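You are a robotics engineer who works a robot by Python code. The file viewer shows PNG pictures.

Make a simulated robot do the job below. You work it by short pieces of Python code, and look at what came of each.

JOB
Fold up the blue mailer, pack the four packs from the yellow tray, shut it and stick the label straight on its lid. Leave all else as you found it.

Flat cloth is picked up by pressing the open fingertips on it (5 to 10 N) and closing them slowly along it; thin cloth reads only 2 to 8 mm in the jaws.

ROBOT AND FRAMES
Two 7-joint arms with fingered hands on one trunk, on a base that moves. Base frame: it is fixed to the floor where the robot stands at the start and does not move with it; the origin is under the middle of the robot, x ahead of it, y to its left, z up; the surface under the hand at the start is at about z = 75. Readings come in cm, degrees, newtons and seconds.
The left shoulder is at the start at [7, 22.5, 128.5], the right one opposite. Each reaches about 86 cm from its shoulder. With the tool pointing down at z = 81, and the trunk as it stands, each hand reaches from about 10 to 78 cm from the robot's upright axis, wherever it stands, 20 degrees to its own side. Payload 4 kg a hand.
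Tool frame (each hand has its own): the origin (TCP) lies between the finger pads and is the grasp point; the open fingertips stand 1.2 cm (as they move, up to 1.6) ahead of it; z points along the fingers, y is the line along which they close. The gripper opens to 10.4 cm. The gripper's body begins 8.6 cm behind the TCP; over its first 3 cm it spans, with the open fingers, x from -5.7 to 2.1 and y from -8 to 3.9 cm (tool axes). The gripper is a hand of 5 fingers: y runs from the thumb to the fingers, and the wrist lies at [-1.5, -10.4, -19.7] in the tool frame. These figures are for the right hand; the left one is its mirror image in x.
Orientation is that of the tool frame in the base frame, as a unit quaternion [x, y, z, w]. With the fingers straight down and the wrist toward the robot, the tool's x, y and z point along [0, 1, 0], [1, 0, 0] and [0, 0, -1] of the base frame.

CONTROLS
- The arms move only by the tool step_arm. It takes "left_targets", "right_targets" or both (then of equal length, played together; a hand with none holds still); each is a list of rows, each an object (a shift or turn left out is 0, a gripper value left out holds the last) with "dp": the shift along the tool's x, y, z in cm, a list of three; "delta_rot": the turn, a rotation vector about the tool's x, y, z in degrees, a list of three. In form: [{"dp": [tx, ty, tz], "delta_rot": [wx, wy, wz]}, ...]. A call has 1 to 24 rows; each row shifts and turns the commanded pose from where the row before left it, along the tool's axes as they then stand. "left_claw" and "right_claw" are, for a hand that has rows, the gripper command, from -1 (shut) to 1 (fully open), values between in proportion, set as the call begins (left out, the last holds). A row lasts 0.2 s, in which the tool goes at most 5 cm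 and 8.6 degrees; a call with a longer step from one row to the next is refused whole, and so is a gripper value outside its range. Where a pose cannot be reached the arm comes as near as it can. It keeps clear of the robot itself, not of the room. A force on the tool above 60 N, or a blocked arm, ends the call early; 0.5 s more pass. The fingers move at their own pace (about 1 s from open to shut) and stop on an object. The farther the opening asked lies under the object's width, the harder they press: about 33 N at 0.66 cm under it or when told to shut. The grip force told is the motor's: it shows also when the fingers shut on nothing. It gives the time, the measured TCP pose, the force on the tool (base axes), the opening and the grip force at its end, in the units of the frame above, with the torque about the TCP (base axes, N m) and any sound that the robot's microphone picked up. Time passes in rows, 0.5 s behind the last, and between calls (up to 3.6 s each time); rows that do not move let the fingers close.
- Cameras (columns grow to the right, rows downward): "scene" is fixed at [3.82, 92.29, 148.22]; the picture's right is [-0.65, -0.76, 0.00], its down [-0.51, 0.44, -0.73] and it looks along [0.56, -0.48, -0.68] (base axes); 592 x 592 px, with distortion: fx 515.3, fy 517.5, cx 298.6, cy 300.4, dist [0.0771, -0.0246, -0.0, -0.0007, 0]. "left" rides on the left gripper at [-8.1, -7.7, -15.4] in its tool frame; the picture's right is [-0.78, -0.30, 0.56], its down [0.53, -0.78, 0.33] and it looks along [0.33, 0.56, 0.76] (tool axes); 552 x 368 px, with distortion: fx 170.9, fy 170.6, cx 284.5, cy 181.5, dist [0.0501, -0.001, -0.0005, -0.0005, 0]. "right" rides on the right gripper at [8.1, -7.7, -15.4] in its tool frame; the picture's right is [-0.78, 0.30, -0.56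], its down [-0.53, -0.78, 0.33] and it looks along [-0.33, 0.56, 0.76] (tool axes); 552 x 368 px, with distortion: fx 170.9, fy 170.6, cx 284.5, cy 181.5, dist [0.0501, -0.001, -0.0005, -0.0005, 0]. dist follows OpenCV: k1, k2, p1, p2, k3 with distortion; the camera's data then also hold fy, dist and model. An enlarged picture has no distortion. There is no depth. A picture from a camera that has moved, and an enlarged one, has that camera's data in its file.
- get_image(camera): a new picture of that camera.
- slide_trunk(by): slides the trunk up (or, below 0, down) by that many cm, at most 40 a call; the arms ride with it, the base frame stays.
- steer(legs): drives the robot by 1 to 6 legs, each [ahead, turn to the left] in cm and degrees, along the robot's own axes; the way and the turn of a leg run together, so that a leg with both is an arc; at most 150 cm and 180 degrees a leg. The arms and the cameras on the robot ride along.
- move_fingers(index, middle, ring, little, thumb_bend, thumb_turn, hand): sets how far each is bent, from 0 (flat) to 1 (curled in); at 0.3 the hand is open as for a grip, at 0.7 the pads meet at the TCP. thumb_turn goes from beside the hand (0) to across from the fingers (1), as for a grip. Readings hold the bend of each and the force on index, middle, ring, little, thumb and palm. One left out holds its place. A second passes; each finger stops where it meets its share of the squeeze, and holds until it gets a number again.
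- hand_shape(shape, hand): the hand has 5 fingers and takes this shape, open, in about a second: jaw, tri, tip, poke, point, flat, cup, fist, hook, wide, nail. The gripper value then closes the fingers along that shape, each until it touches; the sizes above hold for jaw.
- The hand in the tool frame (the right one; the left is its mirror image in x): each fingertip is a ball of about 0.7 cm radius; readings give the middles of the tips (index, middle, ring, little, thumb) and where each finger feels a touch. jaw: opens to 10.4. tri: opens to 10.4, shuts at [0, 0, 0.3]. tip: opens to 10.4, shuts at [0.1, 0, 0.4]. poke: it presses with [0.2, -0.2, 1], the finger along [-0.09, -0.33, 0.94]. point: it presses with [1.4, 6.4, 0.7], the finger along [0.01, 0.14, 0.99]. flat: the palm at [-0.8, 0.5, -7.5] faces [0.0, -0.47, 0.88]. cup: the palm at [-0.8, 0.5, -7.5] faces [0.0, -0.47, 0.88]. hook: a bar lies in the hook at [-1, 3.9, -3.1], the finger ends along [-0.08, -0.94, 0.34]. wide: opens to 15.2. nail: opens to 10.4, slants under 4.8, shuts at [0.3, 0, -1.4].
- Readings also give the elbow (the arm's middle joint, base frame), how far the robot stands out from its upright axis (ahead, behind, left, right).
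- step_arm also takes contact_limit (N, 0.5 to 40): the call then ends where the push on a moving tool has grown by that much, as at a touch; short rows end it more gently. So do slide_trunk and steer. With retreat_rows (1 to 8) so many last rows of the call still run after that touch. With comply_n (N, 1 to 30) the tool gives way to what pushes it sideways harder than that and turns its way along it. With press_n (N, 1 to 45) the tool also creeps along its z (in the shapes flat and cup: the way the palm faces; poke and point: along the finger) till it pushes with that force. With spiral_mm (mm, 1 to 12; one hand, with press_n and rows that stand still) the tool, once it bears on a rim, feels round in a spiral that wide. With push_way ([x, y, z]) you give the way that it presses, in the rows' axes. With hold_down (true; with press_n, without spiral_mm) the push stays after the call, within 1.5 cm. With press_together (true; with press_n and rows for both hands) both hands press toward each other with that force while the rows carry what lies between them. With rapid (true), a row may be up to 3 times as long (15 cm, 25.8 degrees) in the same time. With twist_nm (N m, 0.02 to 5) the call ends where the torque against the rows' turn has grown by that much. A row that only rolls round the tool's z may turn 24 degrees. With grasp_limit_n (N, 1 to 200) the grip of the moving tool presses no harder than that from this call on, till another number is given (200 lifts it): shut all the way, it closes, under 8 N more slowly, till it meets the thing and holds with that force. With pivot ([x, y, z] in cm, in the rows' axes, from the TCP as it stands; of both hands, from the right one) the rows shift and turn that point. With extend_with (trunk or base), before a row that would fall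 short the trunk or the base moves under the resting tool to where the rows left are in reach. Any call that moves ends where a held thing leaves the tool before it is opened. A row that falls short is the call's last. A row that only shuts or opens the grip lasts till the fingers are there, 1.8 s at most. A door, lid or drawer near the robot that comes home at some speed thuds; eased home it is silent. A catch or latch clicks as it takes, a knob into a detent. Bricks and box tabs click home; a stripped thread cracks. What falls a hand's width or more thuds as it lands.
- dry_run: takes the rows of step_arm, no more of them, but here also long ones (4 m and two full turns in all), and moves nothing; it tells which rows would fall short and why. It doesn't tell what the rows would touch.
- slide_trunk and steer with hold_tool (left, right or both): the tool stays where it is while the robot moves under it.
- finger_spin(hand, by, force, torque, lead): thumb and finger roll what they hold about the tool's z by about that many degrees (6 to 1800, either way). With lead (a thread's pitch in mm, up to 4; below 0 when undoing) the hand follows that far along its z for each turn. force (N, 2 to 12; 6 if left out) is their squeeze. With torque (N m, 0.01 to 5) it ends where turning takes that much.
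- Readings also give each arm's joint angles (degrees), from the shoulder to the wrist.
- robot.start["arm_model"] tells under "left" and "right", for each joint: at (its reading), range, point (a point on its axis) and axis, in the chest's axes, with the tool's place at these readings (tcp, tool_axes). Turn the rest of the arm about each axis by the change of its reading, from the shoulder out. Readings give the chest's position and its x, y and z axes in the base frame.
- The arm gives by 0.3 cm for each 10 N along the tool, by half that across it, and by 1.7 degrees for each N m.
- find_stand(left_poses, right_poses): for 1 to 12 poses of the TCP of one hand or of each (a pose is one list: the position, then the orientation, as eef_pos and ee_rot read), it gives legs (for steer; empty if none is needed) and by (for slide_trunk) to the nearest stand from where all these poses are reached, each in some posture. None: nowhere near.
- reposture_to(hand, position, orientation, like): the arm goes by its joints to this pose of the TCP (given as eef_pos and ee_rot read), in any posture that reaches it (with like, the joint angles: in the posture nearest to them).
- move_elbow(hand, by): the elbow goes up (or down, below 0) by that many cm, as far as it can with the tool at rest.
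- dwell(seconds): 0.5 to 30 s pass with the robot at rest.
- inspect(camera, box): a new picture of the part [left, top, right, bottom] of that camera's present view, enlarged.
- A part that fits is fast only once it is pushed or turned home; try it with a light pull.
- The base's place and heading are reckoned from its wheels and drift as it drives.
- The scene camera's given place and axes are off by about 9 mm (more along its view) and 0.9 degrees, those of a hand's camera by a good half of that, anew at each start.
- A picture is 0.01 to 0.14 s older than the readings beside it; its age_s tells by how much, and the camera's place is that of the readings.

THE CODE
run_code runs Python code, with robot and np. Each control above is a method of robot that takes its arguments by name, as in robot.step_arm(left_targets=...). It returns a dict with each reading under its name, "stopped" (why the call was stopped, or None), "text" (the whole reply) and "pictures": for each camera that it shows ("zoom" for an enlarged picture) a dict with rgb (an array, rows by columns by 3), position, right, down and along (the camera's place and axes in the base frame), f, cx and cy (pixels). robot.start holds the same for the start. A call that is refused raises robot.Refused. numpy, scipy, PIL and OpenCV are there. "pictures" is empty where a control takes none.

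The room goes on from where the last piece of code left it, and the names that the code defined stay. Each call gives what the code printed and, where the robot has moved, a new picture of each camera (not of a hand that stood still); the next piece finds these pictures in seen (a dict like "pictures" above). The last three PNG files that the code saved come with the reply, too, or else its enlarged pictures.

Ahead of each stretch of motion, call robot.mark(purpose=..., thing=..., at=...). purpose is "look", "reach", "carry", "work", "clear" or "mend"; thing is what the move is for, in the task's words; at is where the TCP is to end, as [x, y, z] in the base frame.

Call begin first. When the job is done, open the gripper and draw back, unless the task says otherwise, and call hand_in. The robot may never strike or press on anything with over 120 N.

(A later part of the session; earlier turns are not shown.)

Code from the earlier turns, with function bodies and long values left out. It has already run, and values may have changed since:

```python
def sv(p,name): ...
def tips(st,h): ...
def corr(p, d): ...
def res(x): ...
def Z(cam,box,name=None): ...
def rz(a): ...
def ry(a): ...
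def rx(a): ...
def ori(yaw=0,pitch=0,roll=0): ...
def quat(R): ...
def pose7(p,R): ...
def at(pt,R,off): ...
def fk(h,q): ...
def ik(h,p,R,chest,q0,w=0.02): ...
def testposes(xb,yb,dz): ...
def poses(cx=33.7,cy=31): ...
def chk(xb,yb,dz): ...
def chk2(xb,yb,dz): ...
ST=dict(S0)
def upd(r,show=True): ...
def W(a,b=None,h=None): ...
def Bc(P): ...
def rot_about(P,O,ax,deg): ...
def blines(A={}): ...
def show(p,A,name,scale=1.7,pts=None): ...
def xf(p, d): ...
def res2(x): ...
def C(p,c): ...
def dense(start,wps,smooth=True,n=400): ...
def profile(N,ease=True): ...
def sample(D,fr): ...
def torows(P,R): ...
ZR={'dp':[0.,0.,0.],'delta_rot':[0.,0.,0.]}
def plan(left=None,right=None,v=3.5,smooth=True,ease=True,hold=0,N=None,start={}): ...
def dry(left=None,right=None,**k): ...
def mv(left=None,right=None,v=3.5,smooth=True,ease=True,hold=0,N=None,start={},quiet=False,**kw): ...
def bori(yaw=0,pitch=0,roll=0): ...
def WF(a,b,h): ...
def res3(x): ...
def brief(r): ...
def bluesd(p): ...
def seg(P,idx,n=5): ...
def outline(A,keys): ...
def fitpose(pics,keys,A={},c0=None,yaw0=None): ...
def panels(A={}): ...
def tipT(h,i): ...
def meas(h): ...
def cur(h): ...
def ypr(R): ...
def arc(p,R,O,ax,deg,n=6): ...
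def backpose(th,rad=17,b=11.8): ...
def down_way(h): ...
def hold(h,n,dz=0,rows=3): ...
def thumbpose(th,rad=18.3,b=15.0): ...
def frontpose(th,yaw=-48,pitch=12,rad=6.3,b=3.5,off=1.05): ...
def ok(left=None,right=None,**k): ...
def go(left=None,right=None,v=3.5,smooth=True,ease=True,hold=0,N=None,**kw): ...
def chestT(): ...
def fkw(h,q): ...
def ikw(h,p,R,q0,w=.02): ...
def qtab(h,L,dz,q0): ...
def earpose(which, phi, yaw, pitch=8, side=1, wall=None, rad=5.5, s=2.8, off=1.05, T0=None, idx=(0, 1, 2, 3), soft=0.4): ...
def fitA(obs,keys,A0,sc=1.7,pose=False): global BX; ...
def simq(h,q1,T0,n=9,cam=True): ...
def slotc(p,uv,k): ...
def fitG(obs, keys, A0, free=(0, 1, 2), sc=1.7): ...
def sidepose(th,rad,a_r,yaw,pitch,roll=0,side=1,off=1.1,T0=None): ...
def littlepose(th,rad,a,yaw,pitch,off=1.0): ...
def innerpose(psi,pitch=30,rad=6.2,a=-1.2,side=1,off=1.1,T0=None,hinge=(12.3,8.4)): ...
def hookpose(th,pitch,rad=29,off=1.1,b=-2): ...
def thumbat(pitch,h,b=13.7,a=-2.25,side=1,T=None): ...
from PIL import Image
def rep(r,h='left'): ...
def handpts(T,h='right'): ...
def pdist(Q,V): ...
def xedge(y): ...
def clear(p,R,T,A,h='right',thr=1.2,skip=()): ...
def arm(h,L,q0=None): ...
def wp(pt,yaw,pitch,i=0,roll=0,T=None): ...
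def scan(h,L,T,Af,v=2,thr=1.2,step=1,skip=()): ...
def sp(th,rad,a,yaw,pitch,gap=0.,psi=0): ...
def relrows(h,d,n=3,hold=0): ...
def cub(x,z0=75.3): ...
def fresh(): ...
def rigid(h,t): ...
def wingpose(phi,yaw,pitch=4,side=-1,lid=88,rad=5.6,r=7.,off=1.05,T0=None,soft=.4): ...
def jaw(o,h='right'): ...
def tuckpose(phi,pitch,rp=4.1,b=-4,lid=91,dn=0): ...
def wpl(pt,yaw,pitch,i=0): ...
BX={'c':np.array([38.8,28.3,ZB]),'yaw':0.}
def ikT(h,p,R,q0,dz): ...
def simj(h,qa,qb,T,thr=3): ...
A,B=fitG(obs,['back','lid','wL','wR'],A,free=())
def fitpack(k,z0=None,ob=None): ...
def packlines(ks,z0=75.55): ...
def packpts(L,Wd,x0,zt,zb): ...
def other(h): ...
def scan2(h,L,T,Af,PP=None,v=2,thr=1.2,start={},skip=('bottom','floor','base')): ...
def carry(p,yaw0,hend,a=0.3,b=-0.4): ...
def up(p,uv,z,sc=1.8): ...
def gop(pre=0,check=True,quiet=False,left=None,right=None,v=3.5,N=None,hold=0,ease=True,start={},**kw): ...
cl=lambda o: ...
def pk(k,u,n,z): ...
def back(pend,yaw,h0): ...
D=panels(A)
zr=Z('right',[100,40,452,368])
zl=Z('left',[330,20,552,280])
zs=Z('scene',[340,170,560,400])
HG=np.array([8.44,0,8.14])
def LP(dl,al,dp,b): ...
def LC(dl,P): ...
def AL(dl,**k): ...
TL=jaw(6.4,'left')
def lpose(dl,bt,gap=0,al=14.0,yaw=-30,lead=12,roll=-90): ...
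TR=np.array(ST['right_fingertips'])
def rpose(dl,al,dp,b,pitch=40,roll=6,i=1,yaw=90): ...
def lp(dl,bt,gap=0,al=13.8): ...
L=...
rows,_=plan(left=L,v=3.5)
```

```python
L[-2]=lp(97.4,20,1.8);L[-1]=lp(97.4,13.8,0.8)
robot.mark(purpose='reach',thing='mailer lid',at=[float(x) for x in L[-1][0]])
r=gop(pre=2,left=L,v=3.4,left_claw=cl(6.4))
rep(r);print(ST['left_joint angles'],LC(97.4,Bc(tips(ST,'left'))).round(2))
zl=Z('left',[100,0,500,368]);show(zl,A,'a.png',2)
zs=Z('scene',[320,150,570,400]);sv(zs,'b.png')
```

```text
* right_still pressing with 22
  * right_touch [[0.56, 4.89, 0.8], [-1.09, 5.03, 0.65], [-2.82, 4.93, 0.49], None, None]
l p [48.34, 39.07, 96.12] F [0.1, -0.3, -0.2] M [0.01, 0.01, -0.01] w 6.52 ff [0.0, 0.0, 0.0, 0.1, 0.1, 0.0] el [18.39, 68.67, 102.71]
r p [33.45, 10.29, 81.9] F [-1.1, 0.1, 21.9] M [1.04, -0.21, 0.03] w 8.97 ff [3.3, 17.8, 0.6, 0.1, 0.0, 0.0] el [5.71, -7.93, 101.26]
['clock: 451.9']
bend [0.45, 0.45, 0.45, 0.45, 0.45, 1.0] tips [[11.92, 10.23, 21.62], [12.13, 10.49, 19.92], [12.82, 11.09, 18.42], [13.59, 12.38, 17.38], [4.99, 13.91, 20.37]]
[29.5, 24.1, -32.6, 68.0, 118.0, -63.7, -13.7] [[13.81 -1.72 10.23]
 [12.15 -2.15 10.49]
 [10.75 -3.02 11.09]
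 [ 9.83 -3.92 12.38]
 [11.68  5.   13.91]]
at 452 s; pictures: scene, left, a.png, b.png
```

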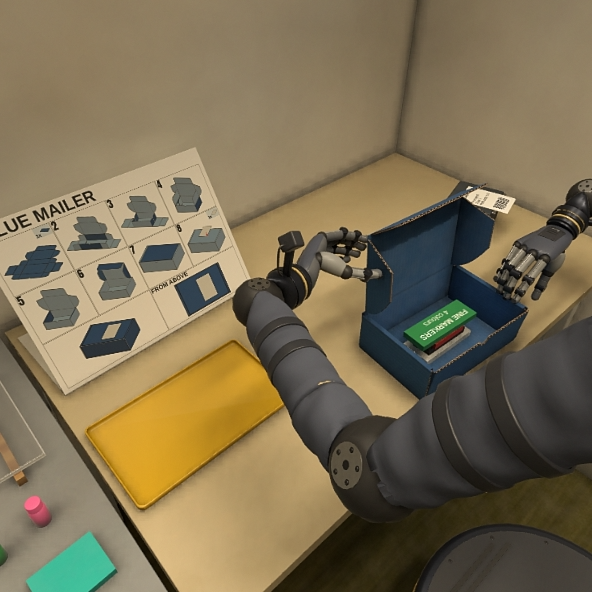

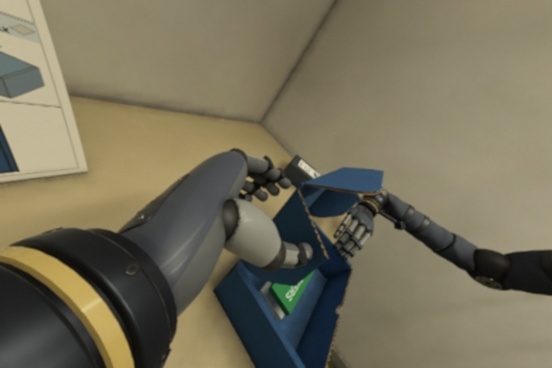

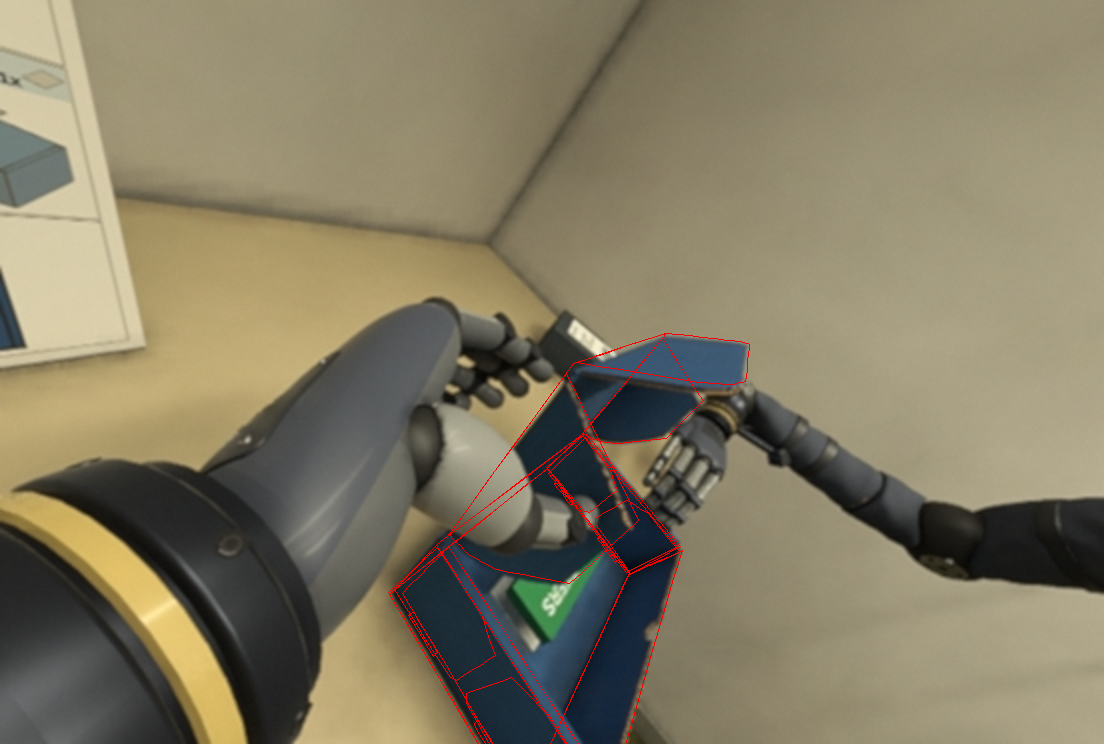

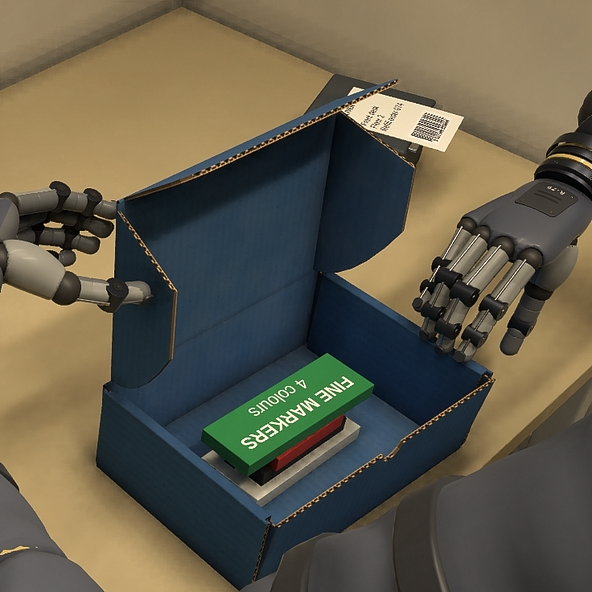

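```python
p,R=meas('right')
for d in(85,80,77,74,71,68,65): print(d,clear(p,R,TR,AL(d,wR=84),'right',3,skip=('oR','iR','efR','ebR','front','back','floor')))
```

```text
85 {'wR': ('f3', 2.3)}
80 {'wR': ('f3', 1.7)}
77 {'wR': ('f2', 1.4)}
74 {'wR': ('f2', 1.0)}
71 {'wR': ('f2', 0.8)}
68 {'wR': ('f2', 0.5)}
65 {'wR': ('f2', 0.2)}
at 452 s; pictures: none, as the robot has not moved
```

```python
L=[lp(97.4,12.6,0.5),lp(93,12.25)]+[lp(d,12.15) for d in(86,79,72)]
robot.mark(purpose='work',thing='mailer lid',at=[float(x) for x in L[-1][0]])
r=go(left=L,v=1.6,hold=3,contact_limit=8)
rep(r);print(ST['left_joint angles'],LC(72,Bc(tips(ST,'left'))).round(2))
zl=Z('left',[100,0,500,368]);show(zl,AL(72,wL=91),'a.png',2)
zs=Z('scene',[320,150,570,400]);show(zs,AL(72,wL=91),'b.png',1.7)
zr=Z('right',[100,40,452,368]);show(zr,AL(72,wL=91),'c.png',2)
```

```text
* left_mean force [1.69, 0.3, 1.31]
  * left_touch [[-0.79, 3.31, 0.68], None, None, None, None]
  * right_mean force [-0.19, 1.07, 22.03]
  * right_still pressing with 22
  * right_touch [[0.54, 4.91, 0.87], [-1.13, 4.96, 0.78], [-2.84, 4.93, 0.5], None, None]
l p [42.1, 37.63, 94.88] F [2.7, -1.6, 1.4] M [0.01, -0.01, 0.0] w 5.17 ff [2.1, 0.1, 0.0, 0.0, 0.3, 0.1] el [11.59, 69.11, 99.57]
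r p [33.46, 10.32, 81.9] F [-0.6, 2.8, 22.3] M [1.01, -0.22, 0.04] w 8.89 ff [3.5, 18.0, 0.5, 0.0, 0.0, 0.1] el [5.71, -7.93, 101.26]
['clock: 456.1']
bend [0.47, 0.51, 0.53, 0.53, 0.53, 1.0] tips [[4.89, 8.69, 21.55], [5.57, 9.25, 19.97], [6.45, 9.8, 18.58], [7.72, 11.29, 18.02], [0.06, 11.79, 18.14]]
[15.1, 25.2, -26.6, 84.0, 117.1, -58.2, -37.6] [[13.85 -0.77  8.69]
 [12.14 -0.93  9.25]
 [10.54 -1.34  9.8 ]
 [ 9.62 -2.37 11.29]
 [12.1   4.88 11.79]]
at 456 s; pictures: scene, left, a.png, b.png, c.png
```

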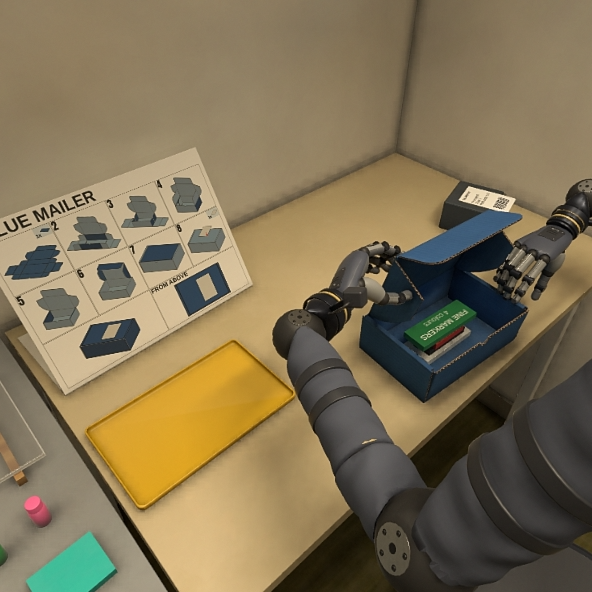

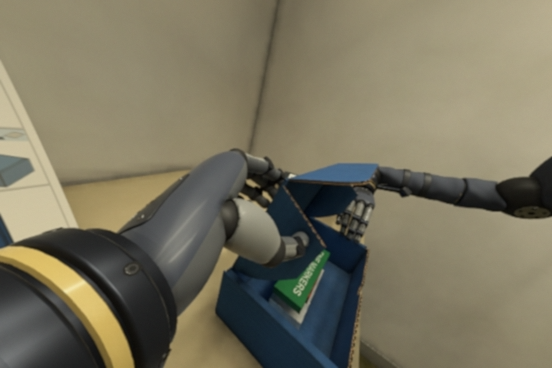

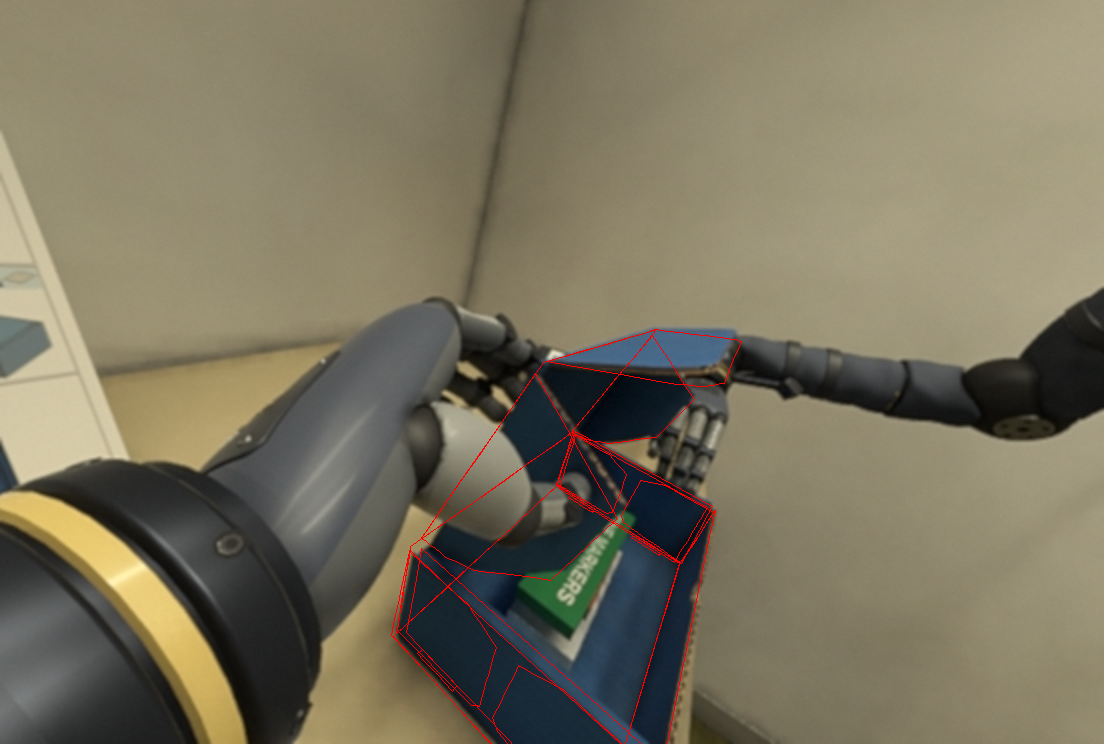

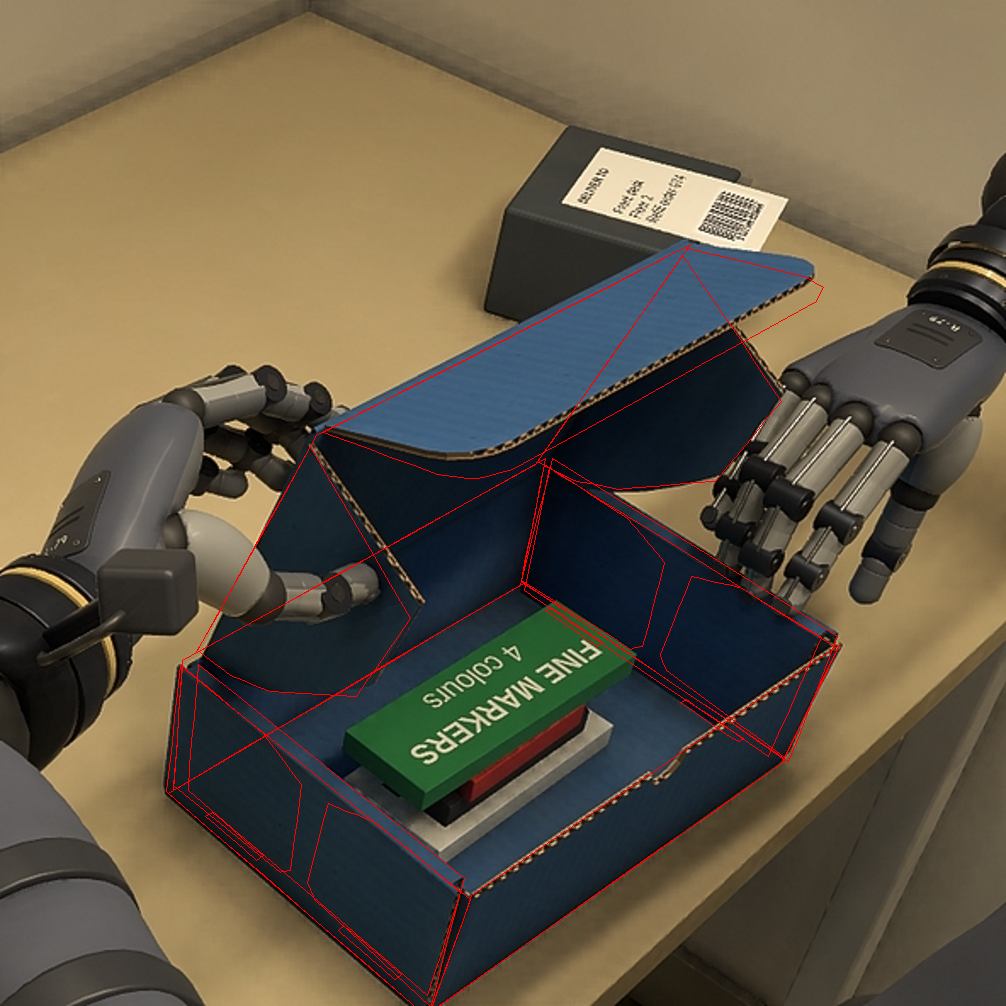

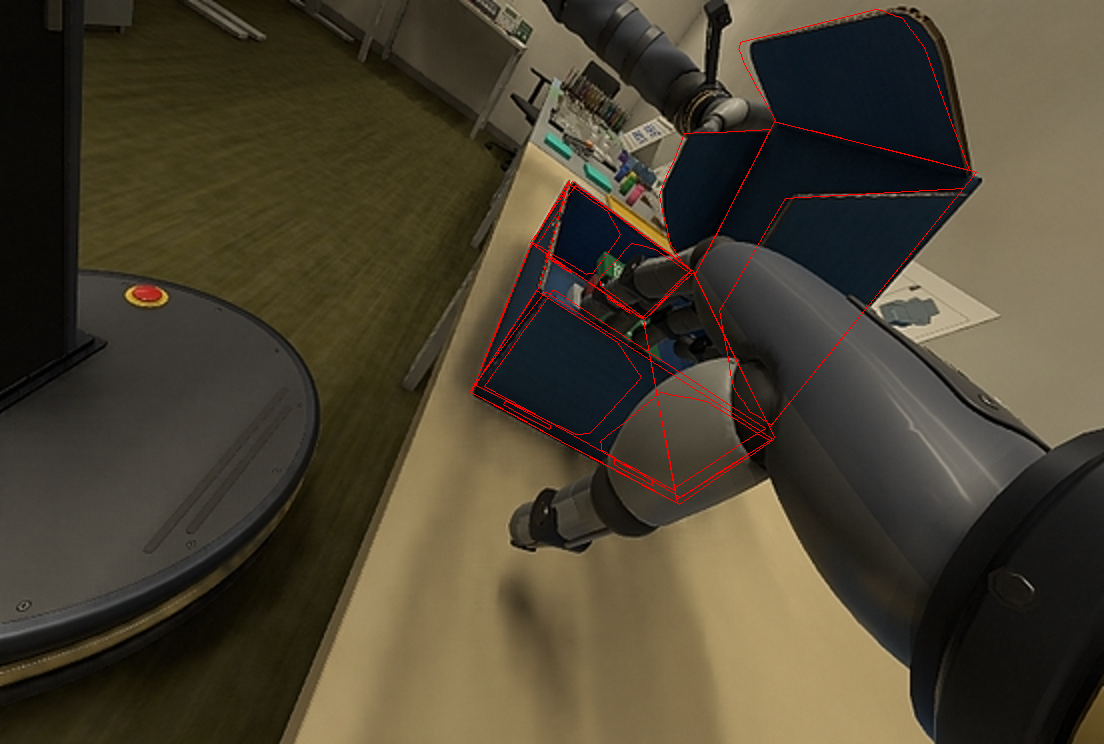

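```python
fresh();print(ST['left_bend'],ST['left_finger forces'],ST['left_mean force'],ST['left_gripper_width'],LC(72,Bc(tips(ST,'left'))).round(2))
z1=Z('scene',[440,245,510,315]);Image.fromarray(z1['rgb']).resize((1000,1000),Image.BICUBIC).save('a.png')
z2=Z('left',[290,190,380,250]);Image.fromarray(z2['rgb']).resize((1104,744),Image.BICUBIC).save('b.png')
```

```text
[0.46, 0.51, 0.53, 0.54, 0.5, 1.0] [1.9, 0.1, 0.0, 0.1, 0.3, 0.0] [1.77, -0.74, 1.31] 5.29 [[13.85 -0.76  8.71]
 [12.14 -0.92  9.27]
 [10.55 -1.33  9.82]
 [ 9.64 -2.36 11.32]
 [12.02  5.08 11.88]]
at 457 s; pictures: scene, a.png, b.png
```

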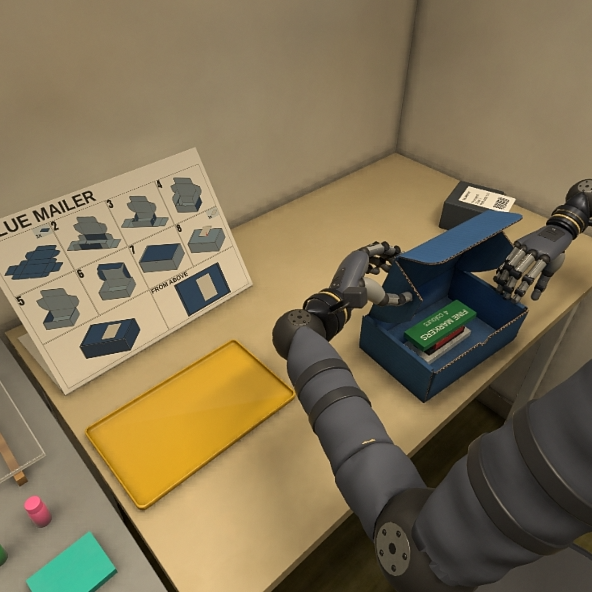

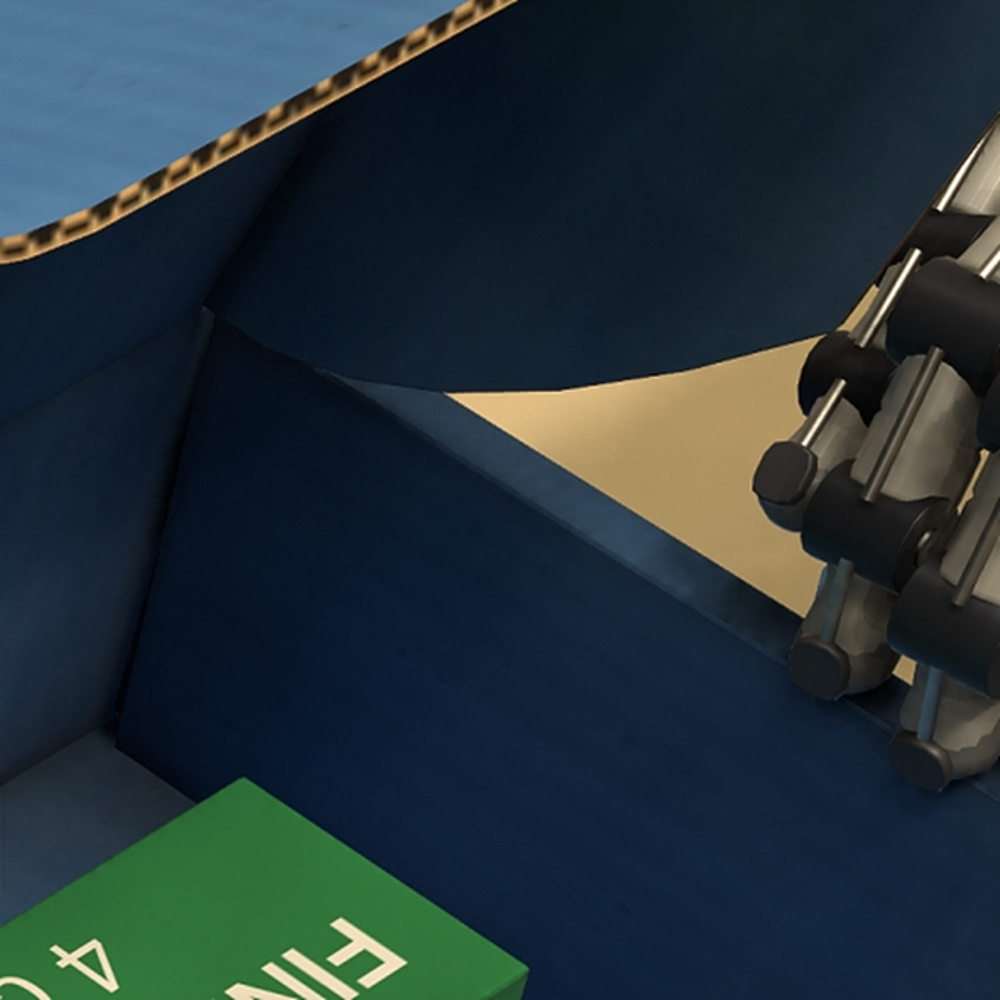

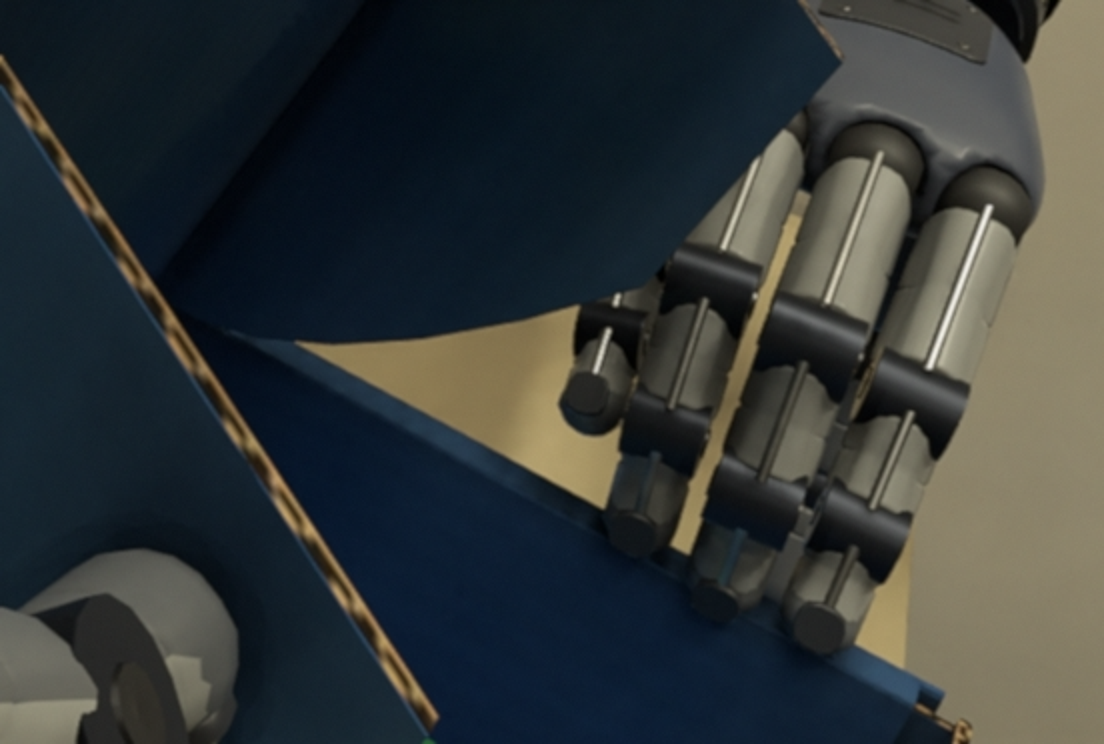

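```python
L=[lp(d,12.25) for d in(69,66)]
r=go(left=L,v=0.8,hold=3,contact_limit=3,start={'left':meas('left')})
rep(r);print(ST['left_joint angles'],LC(66,Bc(tips(ST,'left'))).round(2))
z1=Z('scene',[440,245,510,315]);Image.fromarray(z1['rgb']).resize((1000,1000),Image.BICUBIC).save('a.png')
z2=Z('left',[290,190,380,250]);Image.fromarray(z2['rgb']).resize((1104,744),Image.BICUBIC).save('b.png')
zr=Z('right',[100,40,452,368]);show(zr,AL(66,wL=94),'c.png',2)
```

```text
* left_mean force [2.02, -0.36, 1.34]
  * left_touch [[-0.78, 3.39, 0.7], None, None, None, [-0.08, -2.88, 0.89]]
  * right_mean force [-0.49, 1.36, 22.14]
  * right_still pressing with 22
  * right_touch [[0.57, 5.04, 0.82], [-1.23, 4.96, 0.71], [-2.79, 4.87, 0.54], None, None]
l p [40.79, 37.81, 93.82] F [1.3, 1.1, 1.8] M [0.02, 0.02, 0.02] w 5.33 ff [1.8, 0.2, 0.0, 0.0, 0.4, 0.0] el [10.1, 68.6, 99.23]
r p [33.43, 10.29, 81.91] F [-1.3, 1.5, 22.2] M [1.0, -0.21, 0.07] w 9.07 ff [5.0, 16.5, 0.6, 0.0, 0.0, 0.0] el [5.89, -7.42, 101.49]
['clock: 458.9']
bend [0.46, 0.51, 0.53, 0.54, 0.5, 1.0] tips [[3.48, 8.68, 20.83], [4.18, 9.37, 19.27], [5.22, 9.9, 17.98], [6.54, 11.38, 17.56], [-1.26, 12.11, 16.64]]
[11.9, 24.2, -24.3, 84.6, 117.9, -59.7, -46.2] [[13.61 -0.64  8.68]
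 [11.9  -0.64  9.37]
 [10.3  -1.06  9.9 ]
 [ 9.38 -2.1  11.38]
 [11.72  5.4  12.11]]
at 459 s; pictures: scene, left, a.png, b.png, c.png
```

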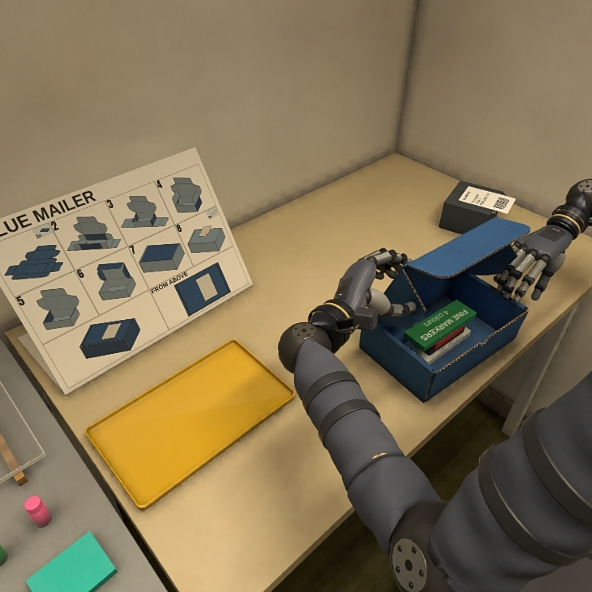

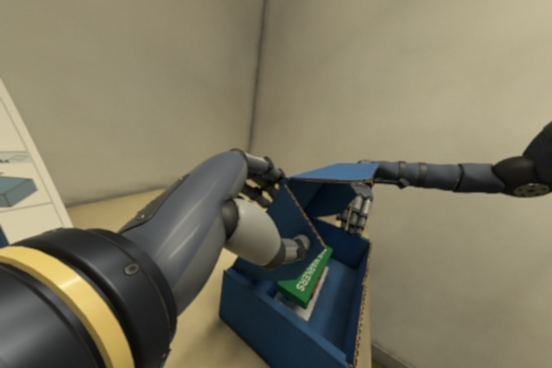

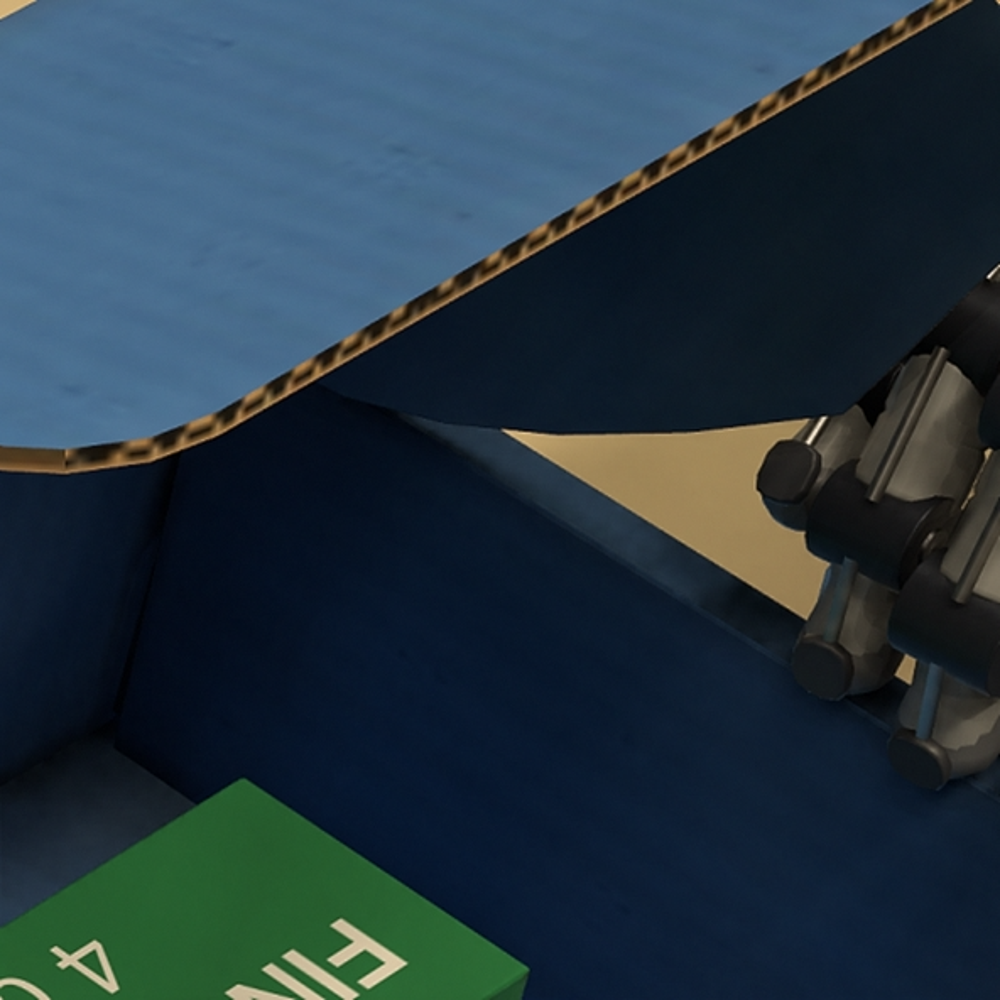

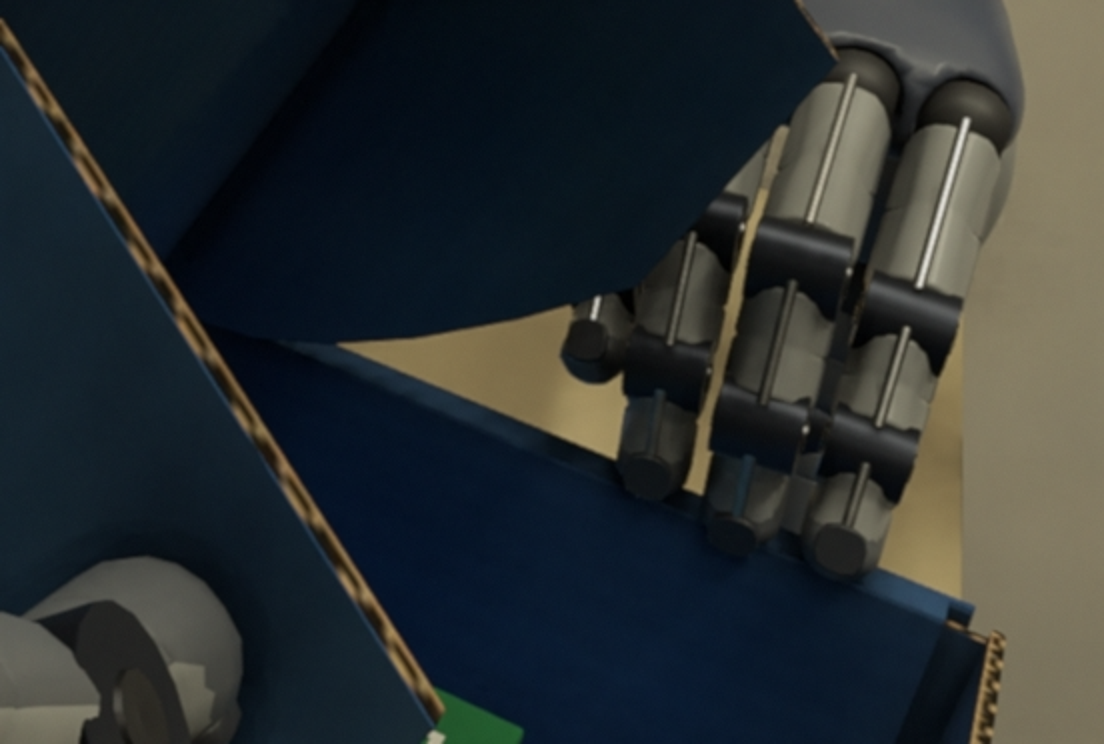

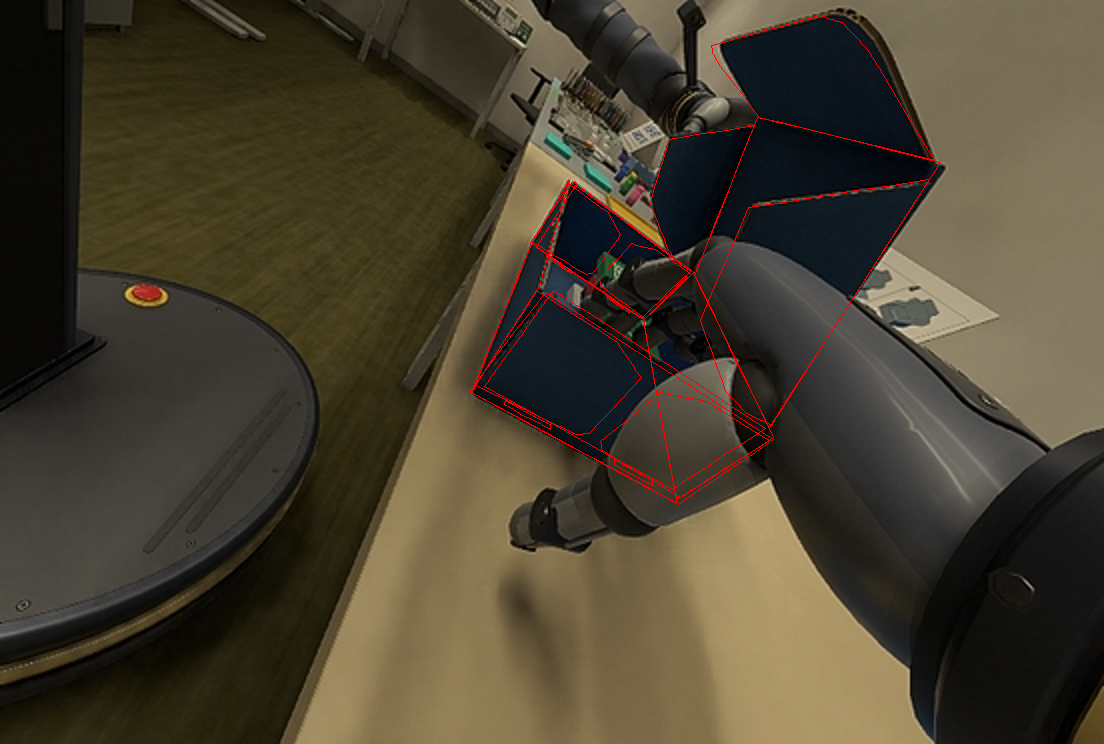

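```python
TR=np.array(ST['right_fingertips']);TL2=np.array(ST['left_fingertips'])
pc,Rc=cur('right');print(Bc(pc+TR@Rc.T).round(2).tolist(),Bc(tips(ST,'right')).round(2).tolist())
Rn=bori(70,36,-4);hp=(at(W(-5.68,-12.33,8.35),Rn,TR[0]),Rn)
print(Bc(hp[0]+TR@Rn.T).round(2).tolist());arm('right',[hp])
for d in(62,55,48,42,36,30): print(d,clear(*hp,TR,AL(d,wR=88.5),'right',1.5,skip=('oR','iR','efR','ebR','front','back','floor')))
def lq(dl,yaw=-26,b=8.7,al=13.7,dp=-0.72,lead=12,roll=-78):
    R=rz(BX['yaw'])@ry(-(90-dl)-lead)@ori(yaw,0,roll)
    return at(W(LP(dl,al,dp,b)),R,TL2[0]),R
L=[lq(58),lq(50),lq(43,-32),lq(35,-50,8.7),lq(25,-58),lq(0,-58)]
arm('left',L)
for (p,R),d in zip(L,(58,50,43,35,25,0)): print(d,Bc(p+R@TL2[4]).round(1),Bc(p+R@[-8.1,-7.7,-15.4]).round(1),clear(p,R,TL2,AL(d,wL=91,tuck=53 if d>30 else 95),'left',1.0,skip=('lid',)))
```

```text
[[-5.92, -12.3, 7.13], [-4.18, -12.17, 6.91], [-2.48, -12.23, 7.34], [-0.95, -13.03, 8.52], [-5.23, -21.87, 2.85]] [[-5.72, -12.16, 8.58], [-3.98, -12.02, 8.37], [-2.28, -12.1, 8.8], [-0.76, -12.93, 9.97], [-4.99, -21.6, 4.01]]
[[-5.68, -12.33, 8.35], [-4.03, -12.94, 8.39], [-2.63, -13.78, 9.01], [-1.83, -15.31, 10.2], [-8.04, -20.62, 2.34]]
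  q [ -21   22   13   93  102  -71 -101] e 0.0 el [-5. -2. 99.] wr [24. -8. 91.]
62 {}
55 {}
48 {'wR': ('f1', 0.9)}
42 {'wR': ('f1', 0.7)}
36 {'wR': ('f0', 0.2)}
30 {'wR': ('f0', -0.2)}
  q [  8  23 -22  86 119 -61 -56] e 0.0 el [ 8. 68. 99.] wr [38. 60. 94.]
  q [  5  22 -20  85 119 -63 -67] e 0.0 el [ 7. 67. 98.] wr [37. 60. 93.]
  q [  6  23 -21  86 116 -66 -72] e 0.0 el [ 7. 68. 98.] wr [37. 60. 93.]
  q [ 12  28 -27  92 104 -66 -69] e 0.0 el [ 10.  71. 100.] wr [39. 60. 98.]
  q [ 10  31 -29  98  96 -63 -73] e 0.0 el [  9.  72. 100.] wr [ 37.  59. 100.]
  q [  -2   27  -24   96   97  -55 -110] e 0.0 el [ 3. 70. 99.] wr [31. 59. 93.]
58 [-2.4 12.1 15.4] [-8.7 26.3 24.8] {'wL': ('th', -0.2)}
50 [-3.3 12.1 13.8] [-10.8  26.3  22.3] {'wL': ('th', -0.2)}
43 [-3.7 12.8 12.7] [-11.4  26.6  21.4] {'wL': ('th', 0.5)}
35 [-3.6 14.4 12.4] [-10.9  26.5  23.7] {}
25 [-3.9 14.9 11. ] [-12.8  25.9  22.5] {}
0 [-4.  14.9  5.5] [-16.8  25.9  12.2] {}
at 459 s; pictures: scene
```

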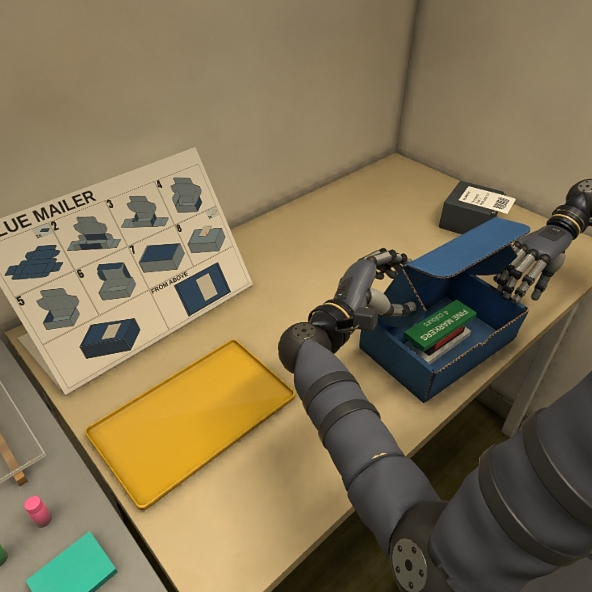

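```python
def both(lr,rr,dl=0,dr=0,tail=0,**kw):
    l=[ZR]*dl+list(lr);r_=[ZR]*dr+list(rr);n=max(len(l),len(r_))+tail;assert n<=24,n
    rows=dict(left_targets=l+[ZR]*(n-len(l)),right_targets=r_+[ZR]*(n-len(r_)))
    t=robot.dry_run(**rows)['text'];assert 'every row is in reach' in t.split('\n')[0],t.split('fingertips')[0]
    r=robot.step_arm(**rows,**kw);upd(r);return r
Rn=bori(72,35,-4);hp=(at(W(-5.72,-12.3,8.05),Rn,TR[0]),Rn)
rr=plan(right=[hp],N=6)[0]['right_targets']
L=[lq(60),lq(54),lq(48),lq(43,-30)]
lr=plan(left=L,N=11,start={'left':meas('left')})[0]['left_targets']
robot.mark(purpose='work',thing='mailer lid',at=[float(x) for x in L[-1][0]])
r=both(lr[:1],rr,dl=5)
print(Bc(tips(ST,'right')).round(2).tolist())
r=robot.step_arm(left_targets=lr[1:]+[ZR]*3,contact_limit=3.5);upd(r)
rep(r);print(ST['left_joint angles'],LC(43,Bc(tips(ST,'left'))).round(2))
zl=Z('left',[100,0,500,368]);show(zl,AL(43,wL=91,wR=88,tuck=53),'a.png',2)
zs=Z('scene',[320,150,570,400]);show(zs,AL(43,wL=91,wR=88,tuck=53),'b.png',1.7)
zr=Z('right',[100,40,452,368]);show(zr,AL(43,wL=91,wR=88,tuck=53),'c.png',2)
```

```text
* left_touch [[-0.9, 3.17, 0.61], None, None, None, None]
  * right_touch [[0.38, 4.53, 0.46], [-1.2, 4.8, 0.83], None, None, None]
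l p [40.53, 37.84, 93.92] F [1.0, 0.2, 1.0] M [-0.03, 0.0, 0.05] w 5.28 ff [1.3, 0.0, 0.1, 0.1, 0.3, 0.0] el [9.8, 68.66, 98.86]
r p [31.82, 10.57, 81.06] F [-0.3, 2.2, 6.7] M [0.19, -0.22, 0.03] w 8.94 ff [0.7, 8.2, 0.0, 0.0, 0.1, 0.1] el [-4.32, -3.63, 100.19]
[[-5.8, -12.39, 8.31], [-4.32, -12.94, 8.4], [-2.71, -13.59, 9.01], [-1.85, -15.06, 10.22], [-7.9, -20.77, 2.51]]
STOPPED stopped in row 8 (left hand): the force on the tool changed by as much as was asked; the commanded pose now lies on the row's line, as far along as the tool got
  * left_touch [[-0.88, 3.39, 0.58], None, None, None, [-0.09, -2.99, 0.89]]
  * right_touch [None, [-1.21, 4.66, 0.89], None, None, None]
  * stopped in row 8 (left hand) the force on the tool changed by as much as was asked; the commanded pose now lies on the row's line, as far along as the tool got
l p [37.95, 37.9, 91.52] F [0.9, 1.0, 1.5] M [-0.07, 0.02, 0.07] w 5.38 ff [2.2, 0.0, 0.0, 0.1, 0.5, 0.1] el [6.39, 66.94, 98.16]
r p [31.87, 10.58, 81.34] F [-0.1, 0.8, 3.6] M [0.11, -0.12, 0.02] w 8.9 ff [0.0, 3.9, 0.0, 0.1, 0.0, 0.0] el [-4.56, -4.15, 100.06]
['clock: 463.6', "stopped in row 8 (left hand): the force on the tool changed by as much as was asked; the commanded pose now lies on the row's line, as far along as the tool got"]
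bend [0.46, 0.5, 0.53, 0.54, 0.5, 1.0] tips [[-0.13, 8.68, 19.02], [1.08, 9.36, 17.88], [2.36, 9.9, 16.91], [3.74, 11.39, 16.92], [-3.44, 12.09, 13.71]]
[4.8, 21.4, -19.3, 85.5, 118.7, -63.8, -68.5] [[13.68 -2.11  8.68]
 [12.03 -2.1   9.36]
 [10.43 -2.27  9.9 ]
 [ 9.43 -3.22 11.39]
 [12.48  4.03 12.09]]
at 464 s; pictures: scene, right, left, a.png, b.png, c.png
```

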